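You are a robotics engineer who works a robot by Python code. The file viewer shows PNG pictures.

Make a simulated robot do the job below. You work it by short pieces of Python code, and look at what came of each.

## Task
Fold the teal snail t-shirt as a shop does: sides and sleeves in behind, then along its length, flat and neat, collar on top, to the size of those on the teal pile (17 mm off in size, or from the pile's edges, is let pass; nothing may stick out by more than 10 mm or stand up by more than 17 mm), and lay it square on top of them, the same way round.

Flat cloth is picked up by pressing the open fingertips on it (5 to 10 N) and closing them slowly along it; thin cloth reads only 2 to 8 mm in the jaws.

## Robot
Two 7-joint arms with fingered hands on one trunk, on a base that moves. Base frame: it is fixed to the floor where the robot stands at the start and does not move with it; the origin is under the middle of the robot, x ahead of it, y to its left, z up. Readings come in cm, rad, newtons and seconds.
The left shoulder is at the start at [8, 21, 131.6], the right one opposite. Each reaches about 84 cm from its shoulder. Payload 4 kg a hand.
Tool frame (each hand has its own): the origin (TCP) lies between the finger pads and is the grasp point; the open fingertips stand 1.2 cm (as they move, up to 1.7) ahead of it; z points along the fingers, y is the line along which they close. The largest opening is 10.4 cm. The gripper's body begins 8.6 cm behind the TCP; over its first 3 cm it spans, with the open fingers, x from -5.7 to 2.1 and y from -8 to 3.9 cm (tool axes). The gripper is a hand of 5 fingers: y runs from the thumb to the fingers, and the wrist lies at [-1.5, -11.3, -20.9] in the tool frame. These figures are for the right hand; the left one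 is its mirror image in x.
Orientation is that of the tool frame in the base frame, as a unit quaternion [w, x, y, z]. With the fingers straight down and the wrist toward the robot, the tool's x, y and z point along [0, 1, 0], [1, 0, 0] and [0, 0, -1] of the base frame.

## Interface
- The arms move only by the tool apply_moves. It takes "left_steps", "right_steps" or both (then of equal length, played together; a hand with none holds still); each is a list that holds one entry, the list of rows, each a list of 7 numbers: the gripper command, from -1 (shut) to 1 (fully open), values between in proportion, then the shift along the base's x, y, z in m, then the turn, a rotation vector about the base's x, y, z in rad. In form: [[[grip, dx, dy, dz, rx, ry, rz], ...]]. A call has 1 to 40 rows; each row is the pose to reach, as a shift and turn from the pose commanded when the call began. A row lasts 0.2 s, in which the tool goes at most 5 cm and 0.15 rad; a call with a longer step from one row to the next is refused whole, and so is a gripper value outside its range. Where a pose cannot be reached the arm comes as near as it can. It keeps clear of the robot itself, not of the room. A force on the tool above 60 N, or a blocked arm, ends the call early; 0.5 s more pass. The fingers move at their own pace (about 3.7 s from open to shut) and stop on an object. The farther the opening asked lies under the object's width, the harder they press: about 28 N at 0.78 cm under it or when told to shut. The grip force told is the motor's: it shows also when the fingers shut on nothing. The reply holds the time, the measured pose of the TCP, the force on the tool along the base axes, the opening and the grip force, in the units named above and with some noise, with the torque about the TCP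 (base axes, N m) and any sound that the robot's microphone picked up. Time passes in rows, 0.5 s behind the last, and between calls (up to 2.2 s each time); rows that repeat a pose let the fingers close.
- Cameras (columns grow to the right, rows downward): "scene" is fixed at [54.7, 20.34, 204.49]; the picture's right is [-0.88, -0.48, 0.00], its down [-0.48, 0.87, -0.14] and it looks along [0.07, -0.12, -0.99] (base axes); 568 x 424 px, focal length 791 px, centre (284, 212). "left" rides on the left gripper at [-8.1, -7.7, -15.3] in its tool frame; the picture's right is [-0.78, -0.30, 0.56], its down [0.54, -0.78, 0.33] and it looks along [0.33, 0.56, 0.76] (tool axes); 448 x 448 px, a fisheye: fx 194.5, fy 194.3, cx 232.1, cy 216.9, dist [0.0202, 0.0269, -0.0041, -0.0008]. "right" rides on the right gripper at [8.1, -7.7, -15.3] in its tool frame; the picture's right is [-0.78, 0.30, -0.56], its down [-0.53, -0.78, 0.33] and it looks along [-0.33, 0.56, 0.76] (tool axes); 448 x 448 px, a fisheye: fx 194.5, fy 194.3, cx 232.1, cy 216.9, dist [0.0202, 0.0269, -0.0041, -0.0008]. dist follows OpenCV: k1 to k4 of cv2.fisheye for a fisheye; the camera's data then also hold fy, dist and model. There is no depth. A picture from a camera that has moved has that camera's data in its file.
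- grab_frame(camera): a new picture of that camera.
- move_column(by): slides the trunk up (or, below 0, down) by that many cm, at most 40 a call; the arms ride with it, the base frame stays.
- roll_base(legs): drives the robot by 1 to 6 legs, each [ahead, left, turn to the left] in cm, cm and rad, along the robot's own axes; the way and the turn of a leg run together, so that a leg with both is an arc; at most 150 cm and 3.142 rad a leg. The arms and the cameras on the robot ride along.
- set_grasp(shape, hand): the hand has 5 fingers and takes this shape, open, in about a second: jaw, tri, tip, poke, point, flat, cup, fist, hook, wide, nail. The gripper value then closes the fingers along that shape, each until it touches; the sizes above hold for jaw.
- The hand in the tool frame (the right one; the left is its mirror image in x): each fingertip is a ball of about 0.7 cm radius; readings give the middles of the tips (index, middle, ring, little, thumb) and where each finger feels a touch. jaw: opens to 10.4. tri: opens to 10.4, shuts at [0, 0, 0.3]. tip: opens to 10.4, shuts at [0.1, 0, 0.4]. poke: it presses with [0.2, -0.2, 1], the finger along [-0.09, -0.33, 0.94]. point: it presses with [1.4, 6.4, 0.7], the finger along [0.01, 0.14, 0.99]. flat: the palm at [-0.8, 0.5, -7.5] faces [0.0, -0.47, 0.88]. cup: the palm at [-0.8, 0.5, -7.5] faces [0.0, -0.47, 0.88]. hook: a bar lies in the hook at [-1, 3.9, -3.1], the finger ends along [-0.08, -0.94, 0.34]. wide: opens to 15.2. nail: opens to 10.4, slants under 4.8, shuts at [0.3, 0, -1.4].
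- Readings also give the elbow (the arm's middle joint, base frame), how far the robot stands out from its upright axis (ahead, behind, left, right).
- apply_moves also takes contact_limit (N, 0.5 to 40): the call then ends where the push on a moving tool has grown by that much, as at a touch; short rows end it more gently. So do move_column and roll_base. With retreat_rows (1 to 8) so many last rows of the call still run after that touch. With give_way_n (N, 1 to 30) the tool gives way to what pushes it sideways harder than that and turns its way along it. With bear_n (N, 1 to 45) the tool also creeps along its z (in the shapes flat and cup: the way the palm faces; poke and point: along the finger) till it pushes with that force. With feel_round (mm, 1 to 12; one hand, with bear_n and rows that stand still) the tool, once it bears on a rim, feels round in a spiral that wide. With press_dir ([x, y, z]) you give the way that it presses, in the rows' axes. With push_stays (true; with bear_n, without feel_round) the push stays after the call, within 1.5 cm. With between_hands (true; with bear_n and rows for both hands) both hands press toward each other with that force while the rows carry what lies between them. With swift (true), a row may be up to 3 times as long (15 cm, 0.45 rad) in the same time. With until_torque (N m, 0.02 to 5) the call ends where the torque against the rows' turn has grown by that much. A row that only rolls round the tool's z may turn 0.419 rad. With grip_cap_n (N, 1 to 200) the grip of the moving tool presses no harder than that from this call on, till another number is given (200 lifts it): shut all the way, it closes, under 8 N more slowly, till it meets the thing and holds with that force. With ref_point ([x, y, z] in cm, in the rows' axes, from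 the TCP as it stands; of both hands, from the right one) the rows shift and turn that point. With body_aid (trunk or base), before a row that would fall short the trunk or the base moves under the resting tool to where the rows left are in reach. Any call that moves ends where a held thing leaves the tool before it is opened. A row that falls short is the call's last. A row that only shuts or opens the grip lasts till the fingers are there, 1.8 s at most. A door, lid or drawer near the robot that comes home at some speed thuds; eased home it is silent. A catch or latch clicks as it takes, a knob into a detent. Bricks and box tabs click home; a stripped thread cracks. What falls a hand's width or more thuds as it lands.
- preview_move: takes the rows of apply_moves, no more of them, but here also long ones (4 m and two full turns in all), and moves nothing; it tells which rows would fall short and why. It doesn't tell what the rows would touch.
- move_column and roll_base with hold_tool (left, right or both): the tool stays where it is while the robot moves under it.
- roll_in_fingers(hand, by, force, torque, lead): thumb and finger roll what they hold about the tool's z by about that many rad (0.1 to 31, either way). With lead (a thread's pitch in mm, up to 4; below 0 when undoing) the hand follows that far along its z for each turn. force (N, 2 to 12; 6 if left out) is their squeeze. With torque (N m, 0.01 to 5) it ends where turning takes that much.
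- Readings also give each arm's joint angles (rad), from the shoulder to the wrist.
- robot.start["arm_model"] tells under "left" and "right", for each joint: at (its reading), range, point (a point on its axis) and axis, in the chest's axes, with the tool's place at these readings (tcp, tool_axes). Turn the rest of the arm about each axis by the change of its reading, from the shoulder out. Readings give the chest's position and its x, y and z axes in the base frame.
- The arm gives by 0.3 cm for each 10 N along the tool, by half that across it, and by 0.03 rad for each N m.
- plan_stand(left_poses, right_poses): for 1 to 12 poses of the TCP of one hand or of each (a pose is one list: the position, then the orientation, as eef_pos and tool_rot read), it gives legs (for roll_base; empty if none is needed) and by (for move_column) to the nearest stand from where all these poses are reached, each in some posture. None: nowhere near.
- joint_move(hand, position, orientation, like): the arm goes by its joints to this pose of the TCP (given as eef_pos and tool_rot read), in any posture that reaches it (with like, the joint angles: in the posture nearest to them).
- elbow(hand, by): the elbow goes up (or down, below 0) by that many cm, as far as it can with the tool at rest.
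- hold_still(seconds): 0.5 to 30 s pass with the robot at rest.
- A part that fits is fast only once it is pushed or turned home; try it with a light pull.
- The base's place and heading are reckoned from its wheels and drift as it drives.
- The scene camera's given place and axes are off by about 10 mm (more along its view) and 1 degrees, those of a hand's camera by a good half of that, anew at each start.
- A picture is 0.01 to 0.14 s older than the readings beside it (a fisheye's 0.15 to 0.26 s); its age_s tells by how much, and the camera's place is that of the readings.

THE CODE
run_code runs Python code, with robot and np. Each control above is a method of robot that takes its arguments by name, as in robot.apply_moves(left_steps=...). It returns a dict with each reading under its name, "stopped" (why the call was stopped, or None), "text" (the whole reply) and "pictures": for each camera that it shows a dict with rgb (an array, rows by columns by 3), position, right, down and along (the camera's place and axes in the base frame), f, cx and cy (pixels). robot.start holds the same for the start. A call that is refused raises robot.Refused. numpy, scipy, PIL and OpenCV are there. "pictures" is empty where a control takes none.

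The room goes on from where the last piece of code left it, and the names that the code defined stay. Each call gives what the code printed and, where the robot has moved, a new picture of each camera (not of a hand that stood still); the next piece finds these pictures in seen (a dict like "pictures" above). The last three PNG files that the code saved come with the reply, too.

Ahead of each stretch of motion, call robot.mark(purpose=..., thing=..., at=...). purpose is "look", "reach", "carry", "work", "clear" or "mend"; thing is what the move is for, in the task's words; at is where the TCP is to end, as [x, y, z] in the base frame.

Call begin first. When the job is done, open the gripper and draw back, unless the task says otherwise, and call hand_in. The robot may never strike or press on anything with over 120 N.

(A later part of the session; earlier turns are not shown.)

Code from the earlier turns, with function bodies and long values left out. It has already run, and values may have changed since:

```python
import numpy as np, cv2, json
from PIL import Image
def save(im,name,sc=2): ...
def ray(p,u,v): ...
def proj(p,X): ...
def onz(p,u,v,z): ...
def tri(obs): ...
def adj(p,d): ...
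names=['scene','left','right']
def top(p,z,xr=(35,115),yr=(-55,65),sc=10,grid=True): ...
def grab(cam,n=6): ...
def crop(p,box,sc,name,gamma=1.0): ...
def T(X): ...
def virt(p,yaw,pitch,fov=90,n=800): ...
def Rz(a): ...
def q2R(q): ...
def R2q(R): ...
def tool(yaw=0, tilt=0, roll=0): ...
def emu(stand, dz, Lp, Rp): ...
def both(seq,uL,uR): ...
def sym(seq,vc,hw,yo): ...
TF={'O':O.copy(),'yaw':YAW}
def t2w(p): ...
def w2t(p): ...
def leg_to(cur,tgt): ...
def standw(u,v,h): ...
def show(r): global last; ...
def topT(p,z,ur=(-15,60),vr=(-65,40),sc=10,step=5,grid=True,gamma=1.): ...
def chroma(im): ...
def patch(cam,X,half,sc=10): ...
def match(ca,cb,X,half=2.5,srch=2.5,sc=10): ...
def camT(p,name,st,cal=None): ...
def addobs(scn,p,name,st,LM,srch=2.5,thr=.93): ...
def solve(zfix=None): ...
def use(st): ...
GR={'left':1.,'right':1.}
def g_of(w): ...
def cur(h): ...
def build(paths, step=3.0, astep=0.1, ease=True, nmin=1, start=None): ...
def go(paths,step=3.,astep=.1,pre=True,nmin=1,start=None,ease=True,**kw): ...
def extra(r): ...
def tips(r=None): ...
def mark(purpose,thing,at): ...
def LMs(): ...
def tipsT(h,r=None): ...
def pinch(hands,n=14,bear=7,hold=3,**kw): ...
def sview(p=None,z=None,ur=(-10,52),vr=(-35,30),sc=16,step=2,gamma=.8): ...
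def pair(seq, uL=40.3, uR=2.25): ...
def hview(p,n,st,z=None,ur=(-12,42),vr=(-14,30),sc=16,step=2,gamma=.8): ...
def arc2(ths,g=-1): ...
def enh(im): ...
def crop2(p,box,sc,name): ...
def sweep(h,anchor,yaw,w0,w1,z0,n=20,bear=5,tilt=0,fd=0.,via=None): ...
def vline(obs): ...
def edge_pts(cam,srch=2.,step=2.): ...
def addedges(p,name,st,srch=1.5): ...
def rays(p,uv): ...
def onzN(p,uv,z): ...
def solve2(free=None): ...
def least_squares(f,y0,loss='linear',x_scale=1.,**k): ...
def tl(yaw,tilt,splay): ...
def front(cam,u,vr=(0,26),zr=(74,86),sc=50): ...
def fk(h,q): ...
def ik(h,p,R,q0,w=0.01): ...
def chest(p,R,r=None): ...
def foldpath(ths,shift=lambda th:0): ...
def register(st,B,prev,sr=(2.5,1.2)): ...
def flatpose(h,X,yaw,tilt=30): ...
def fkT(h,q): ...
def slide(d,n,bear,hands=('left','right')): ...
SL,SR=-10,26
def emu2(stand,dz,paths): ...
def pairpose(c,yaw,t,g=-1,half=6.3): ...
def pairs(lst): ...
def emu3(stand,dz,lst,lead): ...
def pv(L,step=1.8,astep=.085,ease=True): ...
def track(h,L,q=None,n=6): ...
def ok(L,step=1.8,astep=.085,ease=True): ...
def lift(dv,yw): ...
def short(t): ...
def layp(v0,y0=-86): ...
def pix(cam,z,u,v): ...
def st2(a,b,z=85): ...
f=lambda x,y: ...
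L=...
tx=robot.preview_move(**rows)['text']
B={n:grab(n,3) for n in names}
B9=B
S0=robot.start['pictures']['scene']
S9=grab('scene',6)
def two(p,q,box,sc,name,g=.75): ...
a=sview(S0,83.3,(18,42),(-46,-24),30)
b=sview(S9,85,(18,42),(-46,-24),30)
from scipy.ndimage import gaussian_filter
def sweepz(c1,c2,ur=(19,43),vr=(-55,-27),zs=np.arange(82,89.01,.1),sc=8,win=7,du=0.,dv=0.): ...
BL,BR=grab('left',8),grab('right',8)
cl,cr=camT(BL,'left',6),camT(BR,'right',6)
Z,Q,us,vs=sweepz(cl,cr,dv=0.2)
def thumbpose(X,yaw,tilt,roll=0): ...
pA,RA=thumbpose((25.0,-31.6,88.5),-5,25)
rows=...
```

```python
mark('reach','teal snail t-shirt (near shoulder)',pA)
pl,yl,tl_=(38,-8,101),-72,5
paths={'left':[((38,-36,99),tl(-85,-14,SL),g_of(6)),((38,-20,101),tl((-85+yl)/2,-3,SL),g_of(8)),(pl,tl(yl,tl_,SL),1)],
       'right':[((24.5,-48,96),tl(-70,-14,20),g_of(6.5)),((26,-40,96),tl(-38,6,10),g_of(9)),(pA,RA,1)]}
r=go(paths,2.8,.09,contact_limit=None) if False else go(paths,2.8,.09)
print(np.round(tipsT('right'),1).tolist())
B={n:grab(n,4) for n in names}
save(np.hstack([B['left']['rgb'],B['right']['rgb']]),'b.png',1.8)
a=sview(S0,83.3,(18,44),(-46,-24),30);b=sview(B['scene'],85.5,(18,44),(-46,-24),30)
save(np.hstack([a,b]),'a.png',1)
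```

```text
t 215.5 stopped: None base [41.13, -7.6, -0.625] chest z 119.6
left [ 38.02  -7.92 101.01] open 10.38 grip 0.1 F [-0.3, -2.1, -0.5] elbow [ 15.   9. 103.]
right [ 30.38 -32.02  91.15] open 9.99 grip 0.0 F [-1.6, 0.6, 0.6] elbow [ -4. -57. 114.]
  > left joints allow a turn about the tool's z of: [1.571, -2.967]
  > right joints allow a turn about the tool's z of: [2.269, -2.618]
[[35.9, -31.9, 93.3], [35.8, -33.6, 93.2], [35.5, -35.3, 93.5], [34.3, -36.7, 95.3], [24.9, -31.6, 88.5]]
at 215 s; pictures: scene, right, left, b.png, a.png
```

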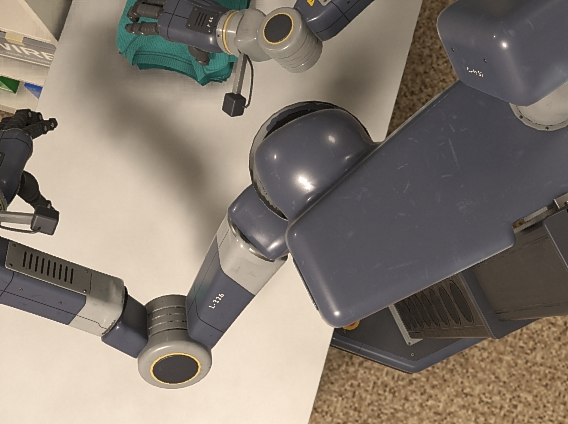

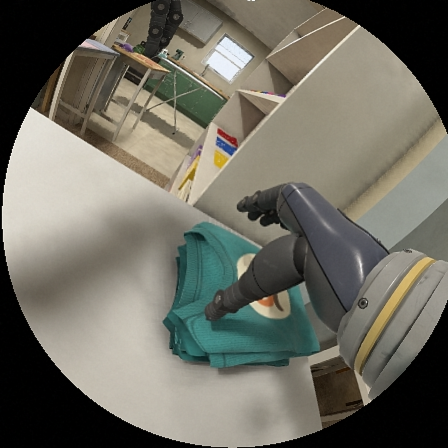

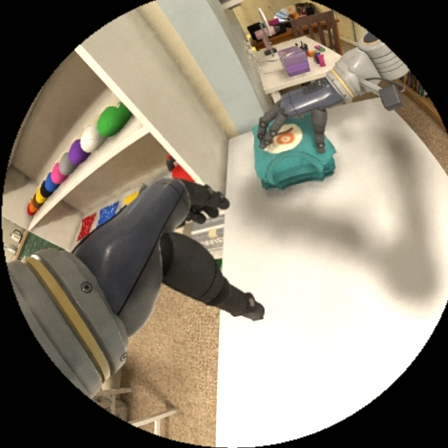

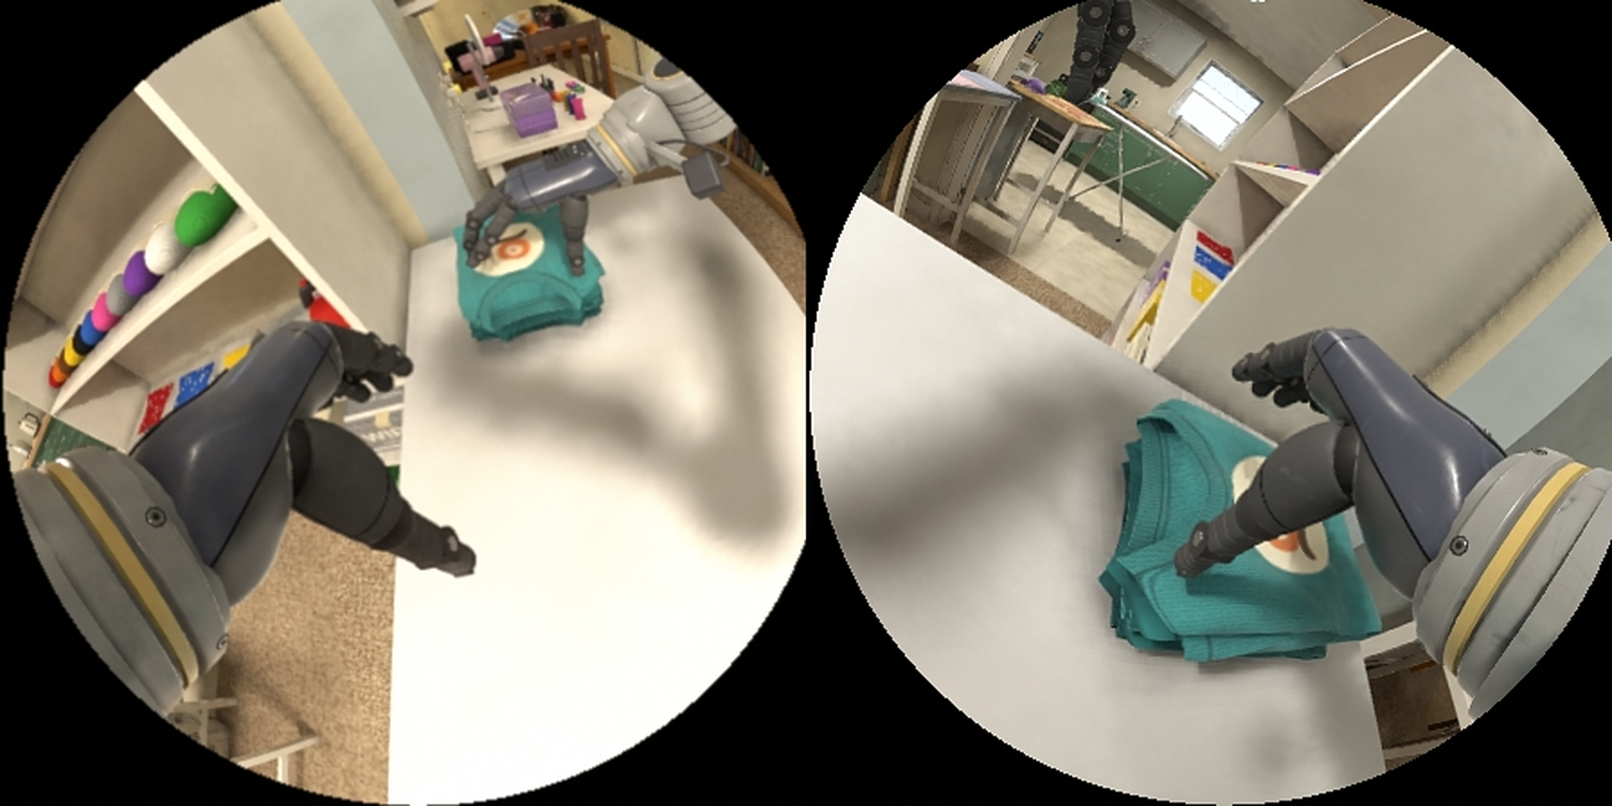

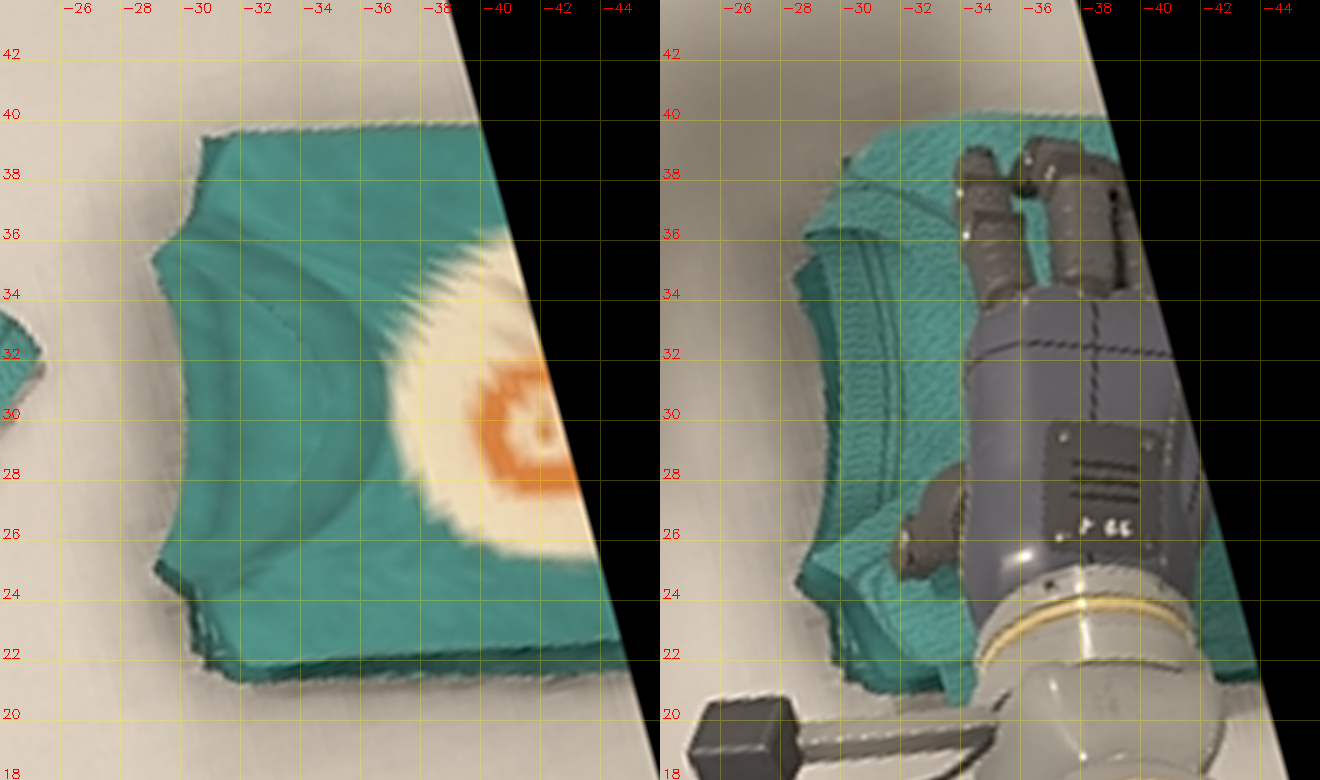

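```python
B10={n:grab(n,8) for n in names}
crop(B10['right'],(150,210,330,385),6,'r.png',.7)
crop(B10['left'],(240,105,350,200),10,'l.png',.7)
cl,cr,cs=camT(B10['left'],'left',6),camT(B10['right'],'right',6),camT(B10['scene'],'scene',0)
print(cl['position'],cr['position'])
save(topT(cr,84.8,(17,32),(-56,-26),40,1,gamma=.7),'a.png',1)
```

```text
[ 30.31385029  -1.01446385 116.81708967] [ 17.1822025  -22.52925381 102.0967209 ]
at 215 s; pictures: r.png, l.png, a.png
```

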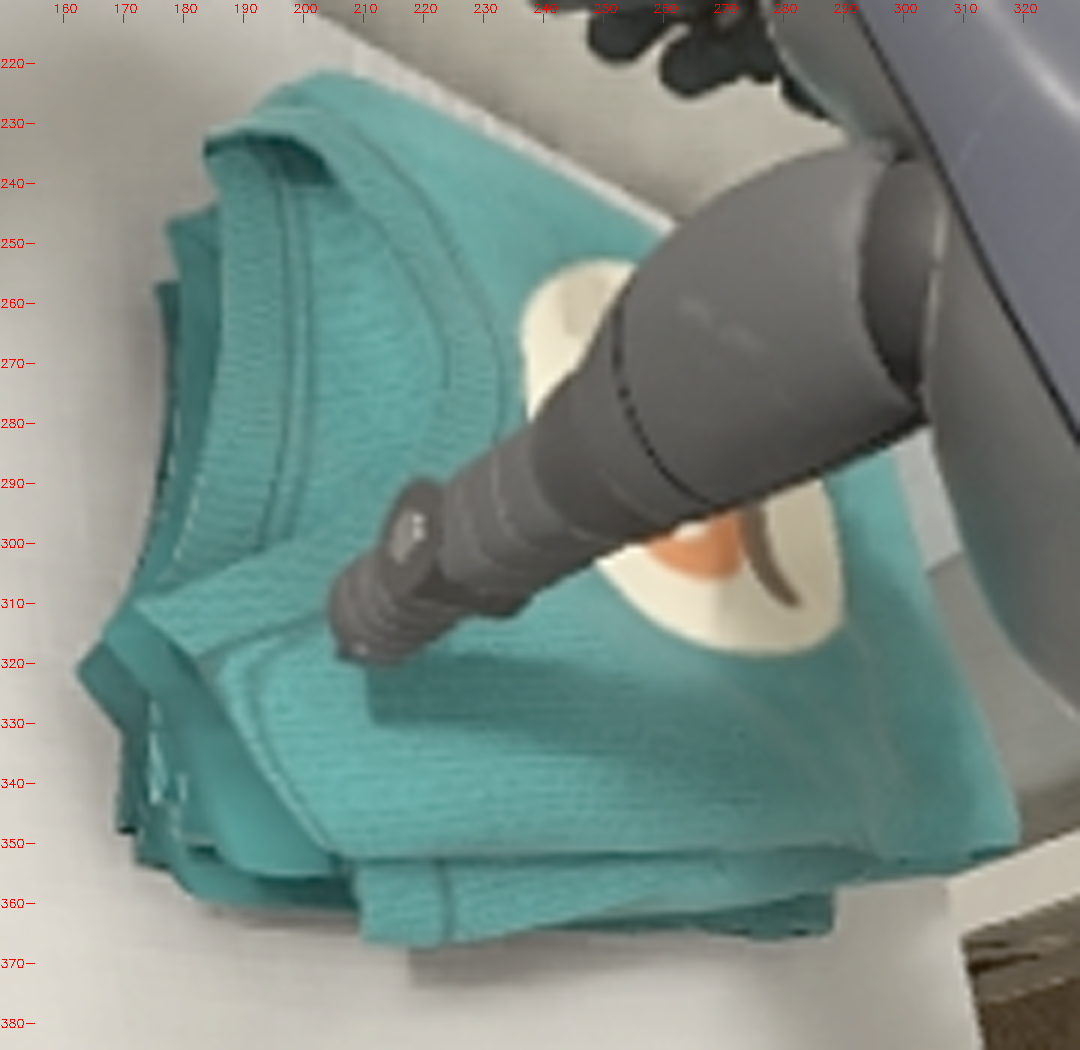

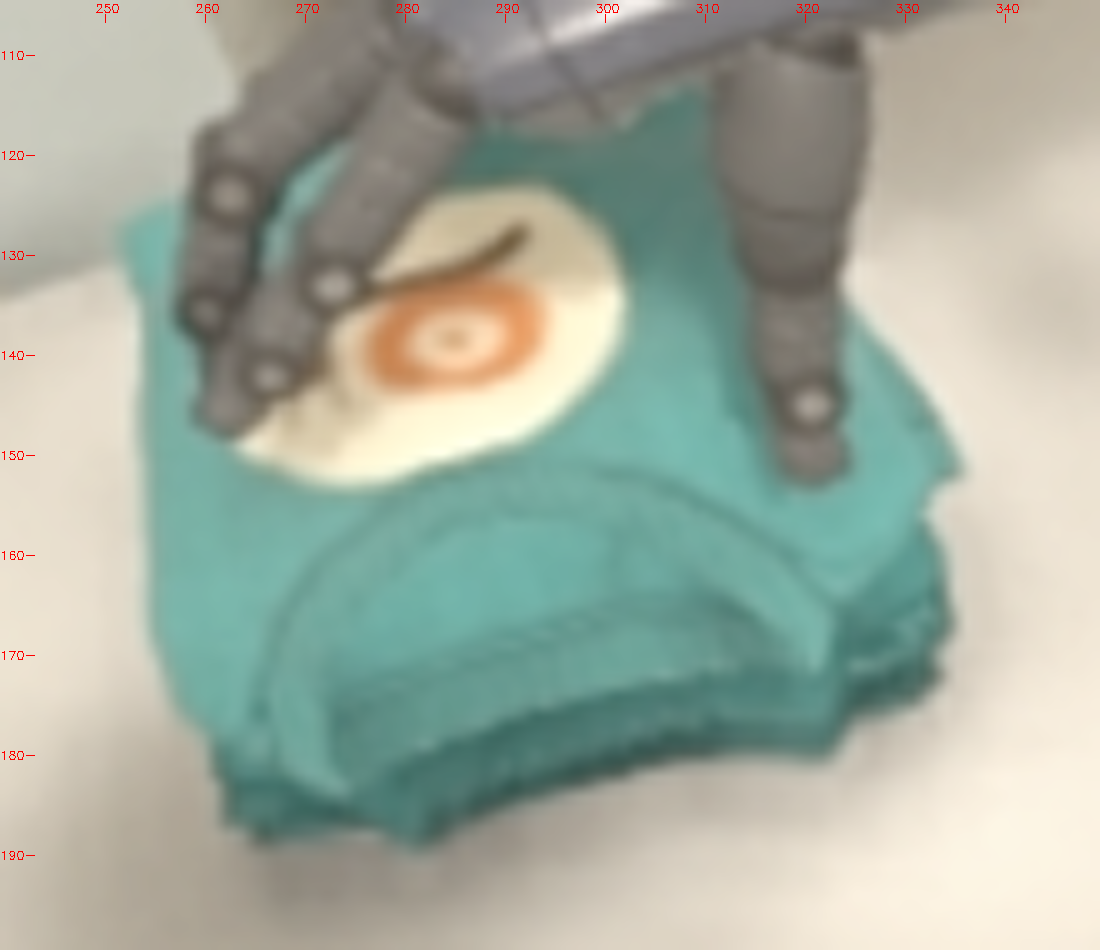

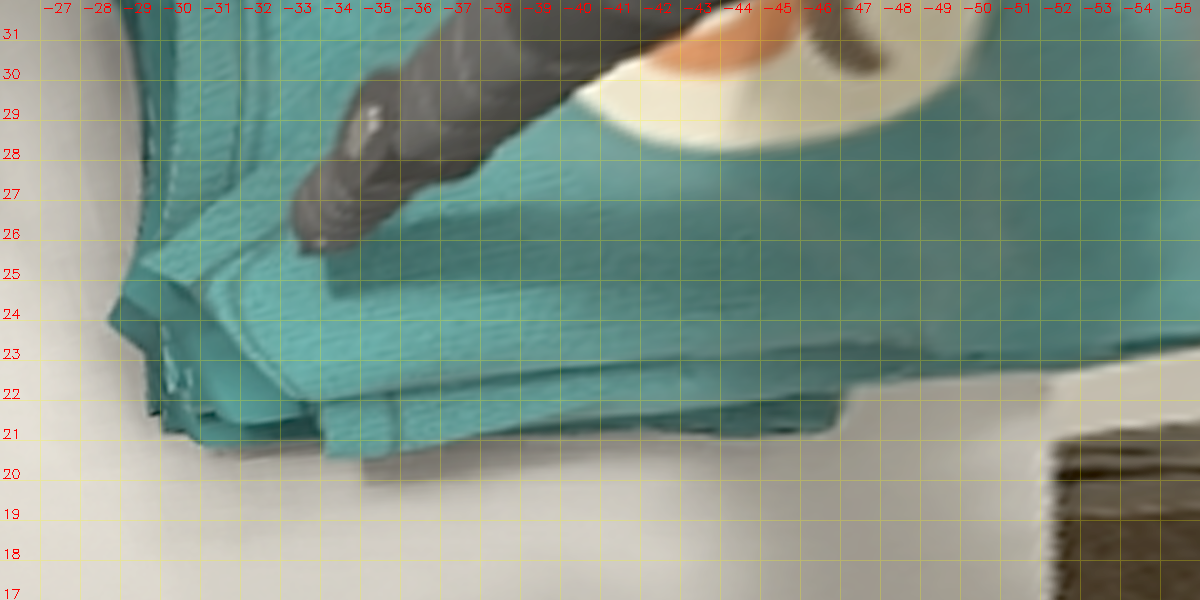

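```python
p1,_=thumbpose((25.1,-31.9,85.8),-5,25);p2,_=thumbpose((25.1,-31.9,83.9),-5,25)
mark('work','teal snail t-shirt (top half, square it over the hem)',p2)
r=go({'right':[(p1,RA,1),(p2,RA,1)]},step=.3,ease=False,contact_limit=5)
print(np.round(tipsT('right'),2).tolist(),[l for l in r['text'].split('\n') if 'touch' in l])
B={n:grab(n,5) for n in names}
crop(B['right'],(140,200,330,385),5,'r.png',.7)
cr=camT(B['right'],'right',6)
a=topT(cr,84.8,(17,32),(-50,-26),36,1,gamma=.7);b=sview(B['scene'],85,(17,44),(-46,-26),20)
save(np.hstack([a,b]),'a.png',1)
```

```text
t 219.0 stopped: stopped in row 15 (right hand): the force on the tool changed by as much as was asked; the commanded pose now lies on the row's line, as far along as the tool got base [41.13, -7.6, -0.625] chest z 119.56
left [ 38.    -7.97 101.01] open 10.38 grip 0.0 F [0.6, -1.8, 0.4] elbow [ 15.   9. 103.]
right [ 30.39 -32.42  87.77] open 9.99 grip 0.1 F [-1.8, 0.5, 1.6] elbow [ -4. -56. 112.]
  > right joints allow a turn about the tool's z of: [2.269, -2.618]
  > stopped in row 15 (right hand): the force on the tool changed by as much as was asked; the commanded pose now lies on the row's line, as far along as the tool got
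[[35.93, -32.3, 89.93], [35.78, -34.03, 89.79], [35.5, -35.67, 90.13], [34.36, -37.09, 91.91], [24.92, -32.03, 85.14]] []
at 219 s; pictures: scene, right, r.png, a.png
```

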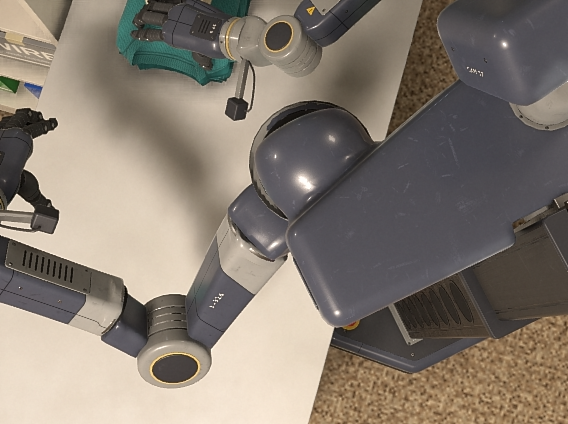

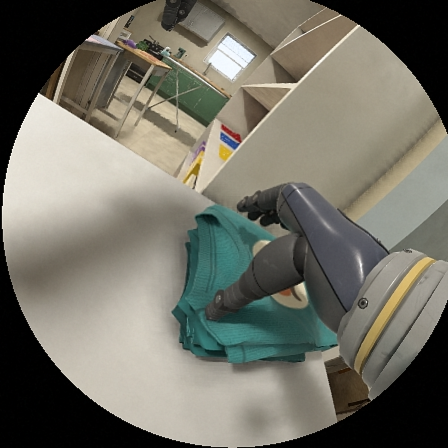

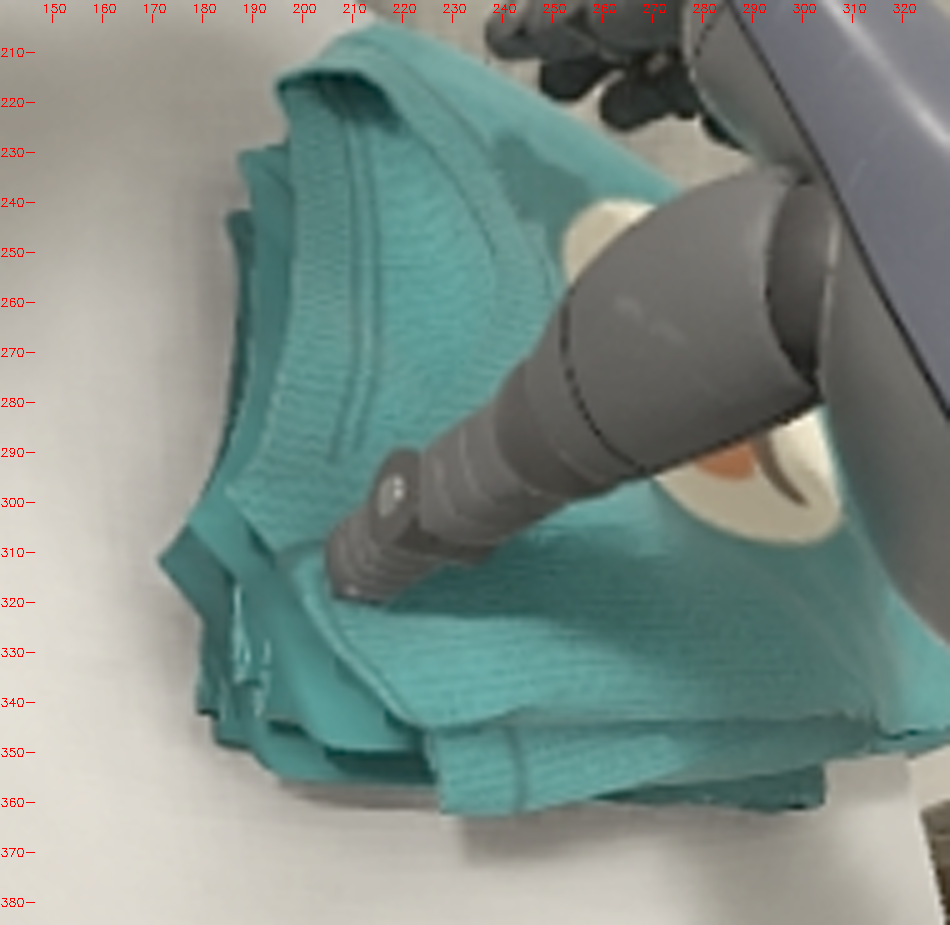

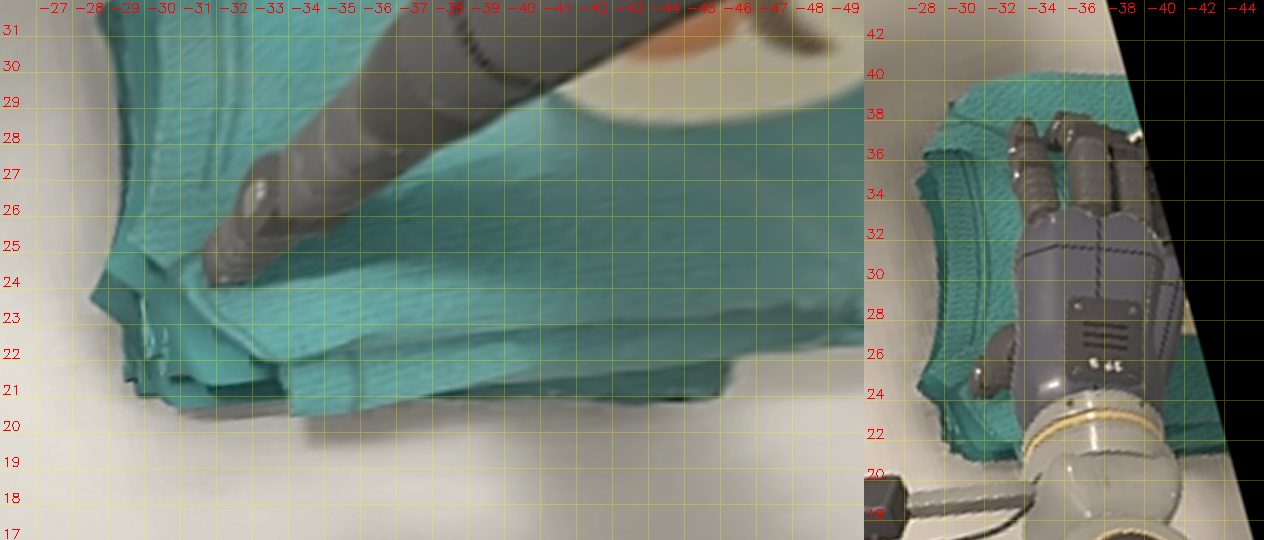

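```python
def drag(h,d,n,bear,lead=3):
    D=Rz(TF['yaw'])@np.r_[d,0]/100;s=np.r_[np.zeros(lead),np.arange(1,n+1)/n]
    r=robot.apply_moves(**{h+'_steps':[[[GR[h],*map(float,D*a),0,0,0] for a in s]]},bear_n=bear,press_dir=[0,0,-1]);show(r);extra(r);return r
mark('work','teal snail t-shirt (top half, square it over the hem)',cur('right')[0]+[-1.2,-.1,0])
r=drag('right',(-1.2,-.1),7,5)
print(np.round(tipsT('right'),2).tolist())
B={n:grab(n,5) for n in names}
crop(B['right'],(140,190,330,375),5,'r.png',.7)
cr=camT(B['right'],'right',6)
a=topT(cr,84.8,(17,32),(-50,-26),36,1,gamma=.7);b=sview(B['scene'],85,(17,44),(-46,-26),20)
save(np.hstack([a,b]),'a.png',1)
crop(B['left'],(240,105,350,200),10,'l.png',.7)
```

```text
t 221.3 stopped: None base [41.13, -7.6, -0.625] chest z 119.56
left [ 38.01  -7.97 101.02] open 10.38 grip 0.1 F [0.7, -1.8, 0.2] elbow [ 15.   9. 103.]
right [ 29.25 -32.51  87.61] open 9.99 grip 0.1 F [0.9, 1.9, 4.4] elbow [ -5. -57. 111.]
  > right joints allow a turn about the tool's z of: [2.443, -2.793]
[[34.78, -32.41, 89.8], [34.63, -34.14, 89.65], [34.35, -35.79, 89.98], [33.19, -37.2, 91.75], [24.01, -32.02, 85.09]]
at 223 s; pictures: scene, right, r.png, a.png, l.png
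```

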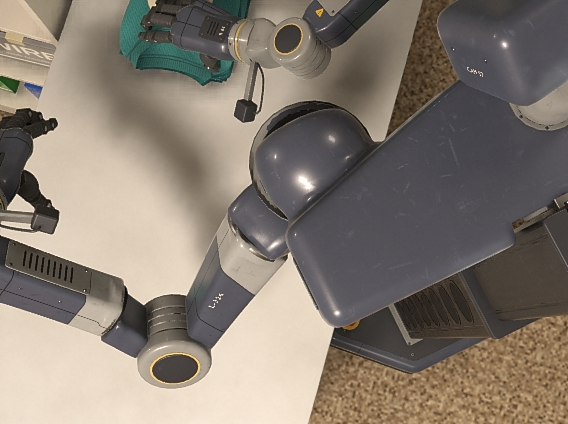

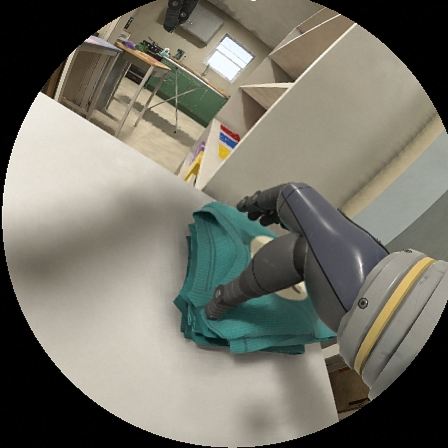

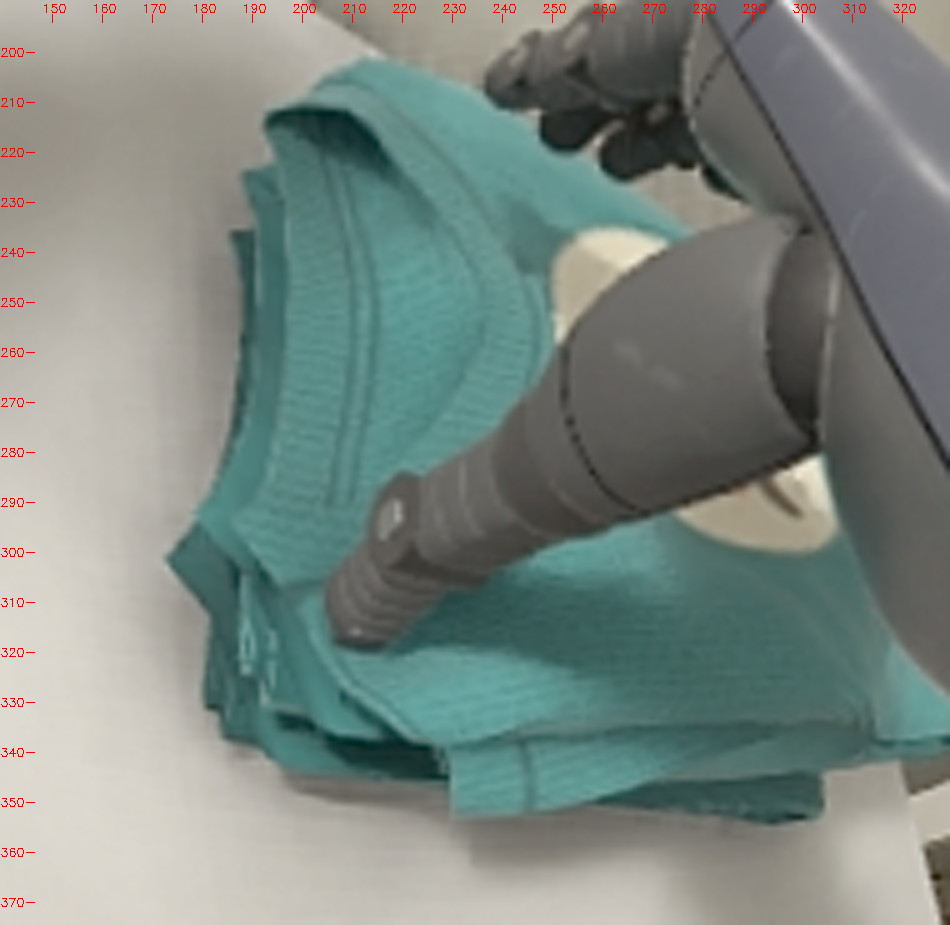

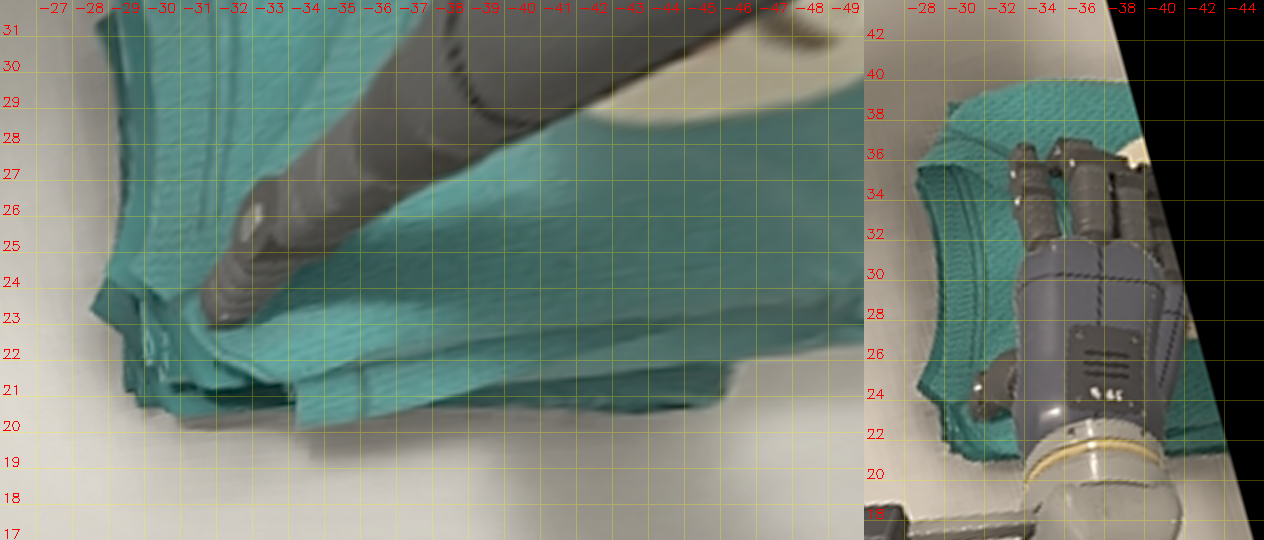

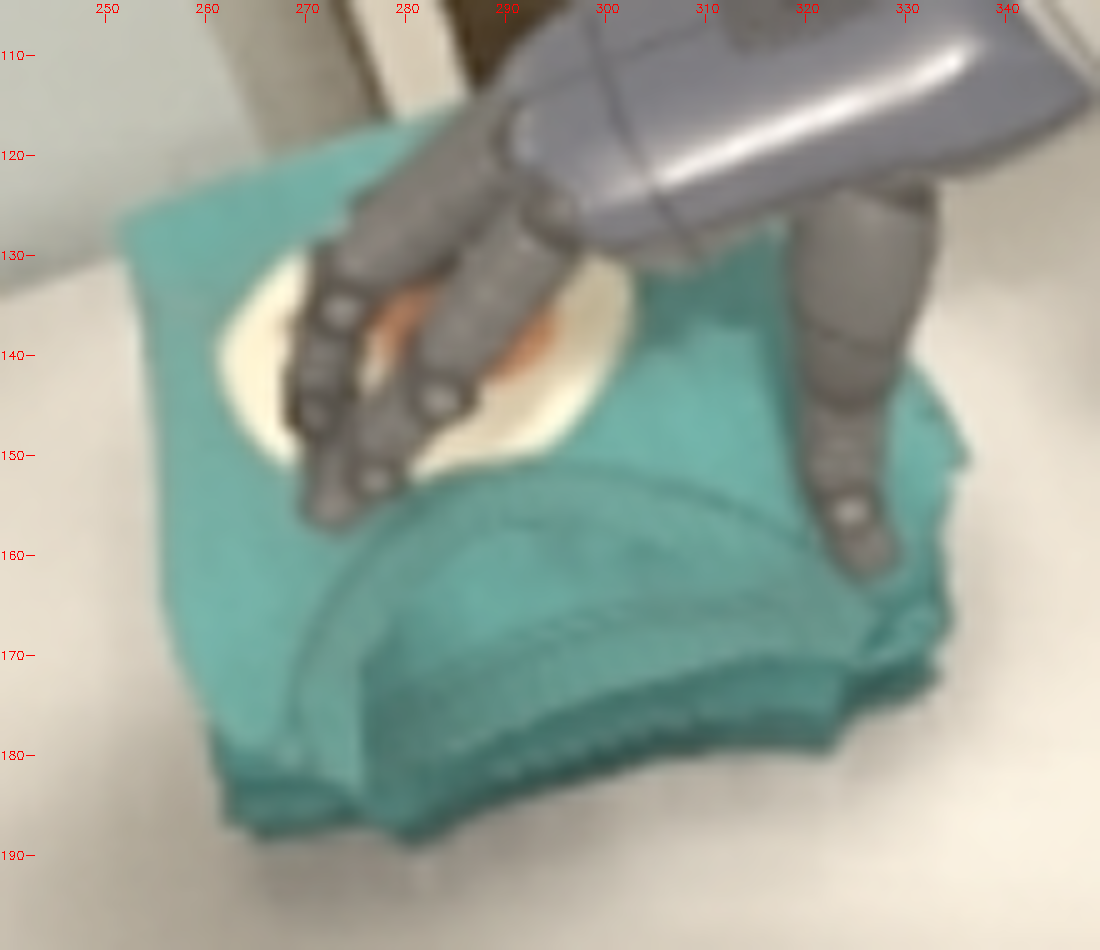

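```python
B11=B
cl,cr,cs=camT(B10['left'],'left',6),camT(B10['right'],'right',6),camT(B10['scene'],'scene',0)
print('thumb joint',tri([(cl,320.4,145),(cr,217.5,298.5)]))
print('thumb ring',tri([(cl,318.3,133.5),(cr,240,289)]))
print('thumb ring2',tri([(cl,317.5,126),(cr,254.5,280)]))
print('hem corner',tri([(cl,335.3,151.7),(cr,209.5,366),(camT(S9,'scene',0),236.5,61.5)]))
print('pile neck near',tri([(cl,322.3,175),(cr,166.5,315.5),(camT(S0,'scene',0),200.5,82.5)]))
print('my neck far',tri([(cl,274,184),(cr,183.3,234.5)]))
print('pile neck far',tri([(cl,279.5,186.5),(cr,177,246.5),(camT(S0,'scene',0),139,69.5)]))
print('fold near corner top',tri([(cr,319,349),(camT(B9['right'],'right',6),249,244.5),(camT(B9['left'],'left',6),339,181.5)]))
```

```text
thumb joint (array([ 24.72496099, -30.67302294,  90.81106234]), [array([-0.1, -0.1]), array([-0.4,  0.1])])
thumb ring (array([ 24.64691047, -31.09989049,  93.17860895]), [array([0.2, 0.4]), array([ 1.2, -0.4])])
thumb ring2 (array([ 24.54405157, -31.07005916,  94.8147305 ]), [array([0.4, 0.9]), array([ 2.4, -0.7])])
hem corner (array([ 20.69002654, -34.02099762,  84.74400358]), [array([0.7, 0.1]), array([-0.9, -0.9]), array([-0., -1.])])
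pile neck near (array([ 25.39433467, -29.54667964,  83.28123382]), [array([-0.,  0.]), array([-0.4, -0.3]), array([ 0.3, -0.2])])
my neck far (array([ 36.19770331, -29.09856582,  84.91681699]), [array([-0.2, -0.2]), array([-0.5,  0.2])])
pile neck far (array([ 35.33098848, -29.12661113,  83.37537332]), [array([-0.1,  0.4]), array([-0.4, -0.9]), array([ 1.1, -0.8])])
fold near corner top (array([ 22.93151132, -52.10827431,  87.25001287]), [array([0.2, 0.5]), array([-0.6, -0.1]), array([0. , 0.1])])
at 223 s; pictures: none, as the robot has not moved
```

```python
T=lambda *X:thumbpose(X,-5,25)[0]
mark('reach','teal snail t-shirt (peeping hem corner)',T(18.9,-35.6,84.75))
r=go({'right':[(T(23.9,-32.0,87.0),RA,1),(T(21.3,-33.5,88.0),RA,1),(T(18.7,-35.3,86.6),RA,1),(T(18.8,-35.6,84.75),RA,1)]},step=1.2)
B={n:grab(n,5) for n in names};B12=B
cr=camT(B['right'],'right',6)
a=topT(cr,84.8,(17,32),(-50,-26),36,1,gamma=.7);b=sview(B['scene'],85,(17,44),(-46,-26),20)
save(np.hstack([a,b]),'a.png',1)
crop(B['left'],(240,105,360,200),9,'l.png',.7)
crop(B['right'],(140,170,330,355),5,'r.png',.7)
```

```text
t 225.3 stopped: None base [41.13, -7.6, -0.625] chest z 119.55
left [ 38.01  -7.98 101.02] open 10.38 grip 0.0 F [0.8, -1.7, 0.5] elbow [ 15.   9. 103.]
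right [ 24.08 -36.11  87.24] open 9.93 grip 0.0 F [-1.8, 1.0, 1.0] elbow [ -9. -61. 111.]
  > right joints allow a turn about the tool's z of: [2.443, -4.363]
at 225 s; pictures: scene, right, a.png, l.png, r.png
```

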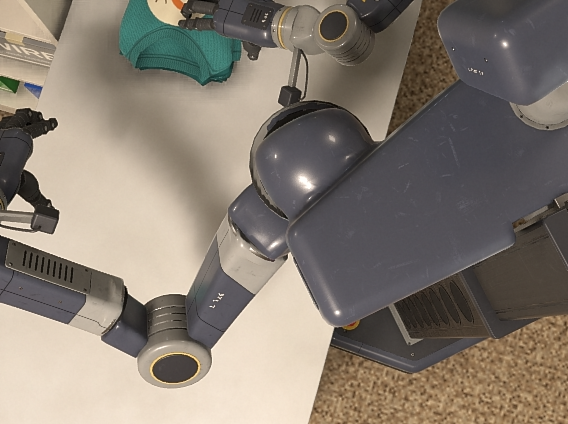

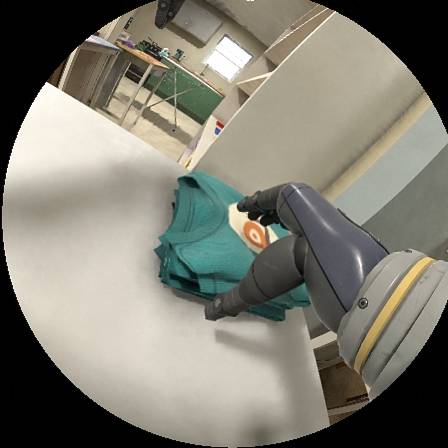

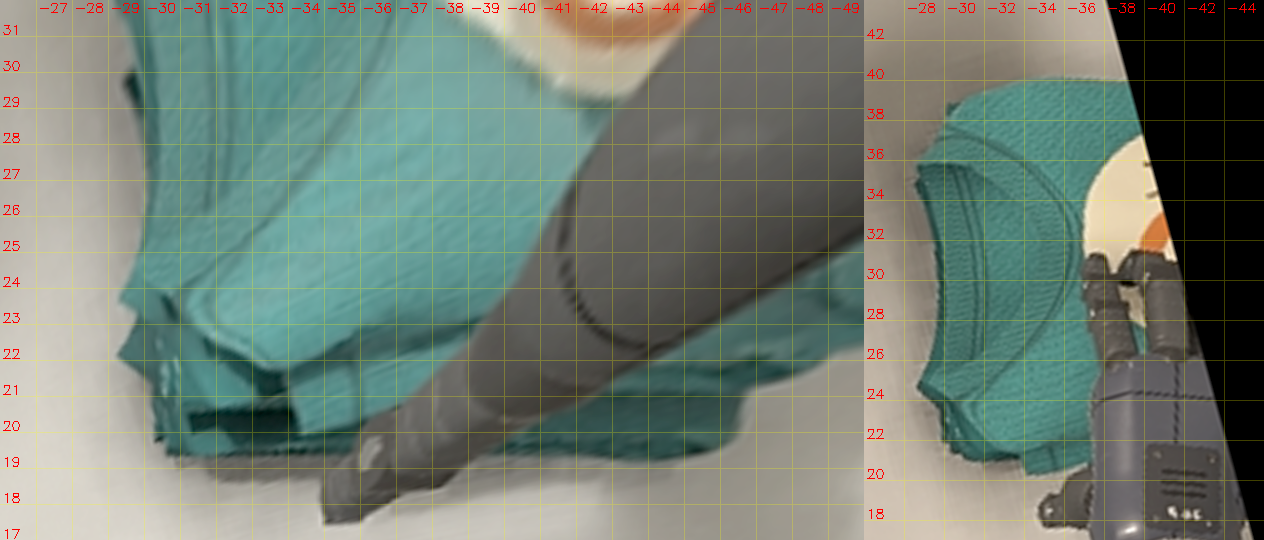

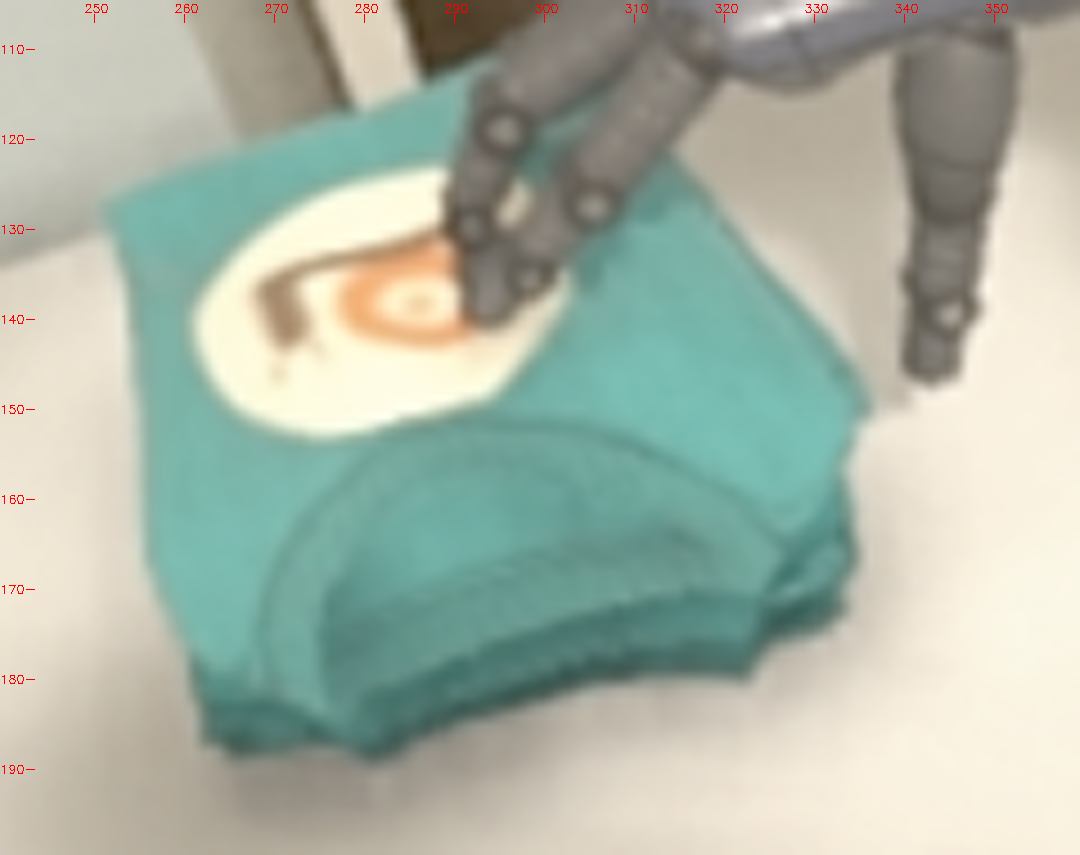

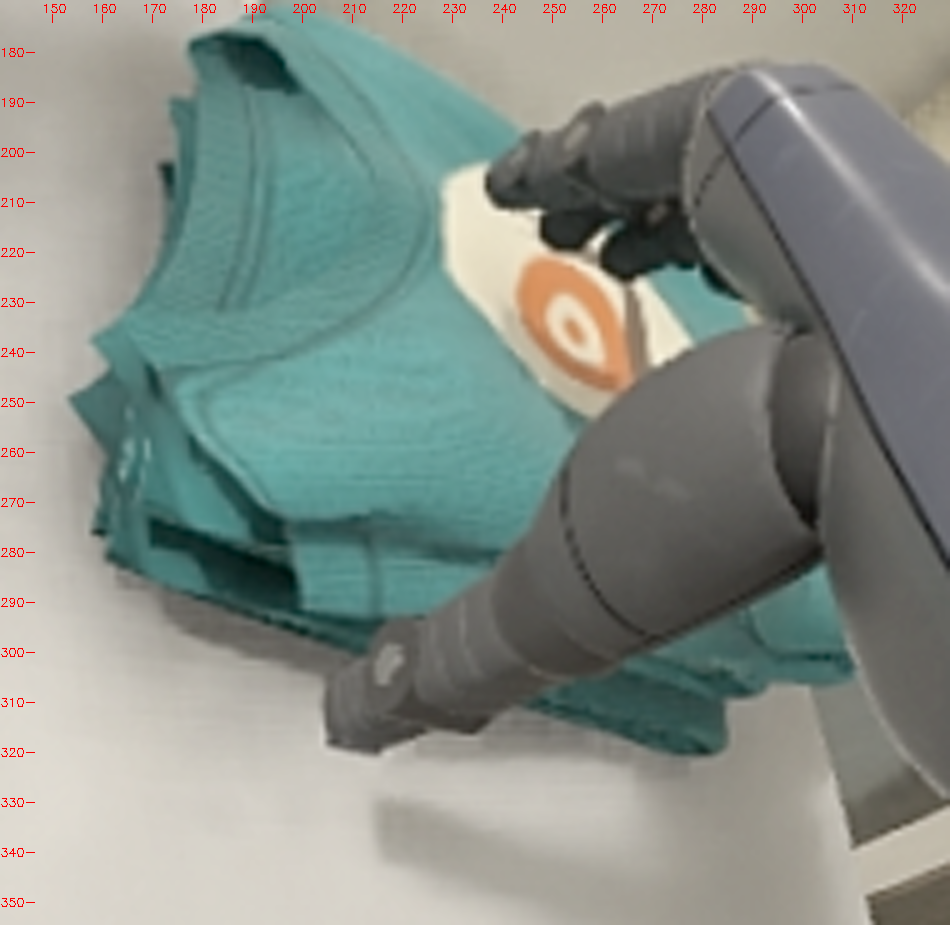

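```python
mark('work','teal snail t-shirt (tuck the hem corner in)',T(21.9,-35.6,84.8))
r=go({'right':[(T(20.3,-35.6,84.7),RA,1),(T(21.9,-35.6,84.8),RA,1)]},step=.35,contact_limit=6)
print(np.round(tipsT('right'),2).tolist())
def look(k=5,rb=(140,180,330,365)):
    global B
    B={n:grab(n,k) for n in names}
    b=sview(B['scene'],85,(17,44),(-46,-26),30)
    save(b,'a.png',1)
    crop(B['left'],(240,105,360,200),9,'l.png',.7)
    crop(B['right'],rb,5,'r.png',.7)
look()
```

```text
t 228.0 stopped: None base [41.13, -7.6, -0.625] chest z 119.59
left [ 38.01  -7.97 101.02] open 10.38 grip 0.1 F [0.9, -1.6, 0.3] elbow [ 15.   9. 103.]
right [ 27.24 -36.03  87.58] open 9.75 grip 0.0 F [-3.5, -0.6, -0.1] elbow [ -7. -60. 112.]
  > right joints allow a turn about the tool's z of: [2.443, -6.109]
[[32.77, -35.92, 89.78], [32.62, -37.66, 89.63], [32.34, -39.3, 89.97], [31.18, -40.72, 91.73], [21.95, -35.54, 84.96]]
at 228 s; pictures: scene, right, a.png, l.png, r.png
```

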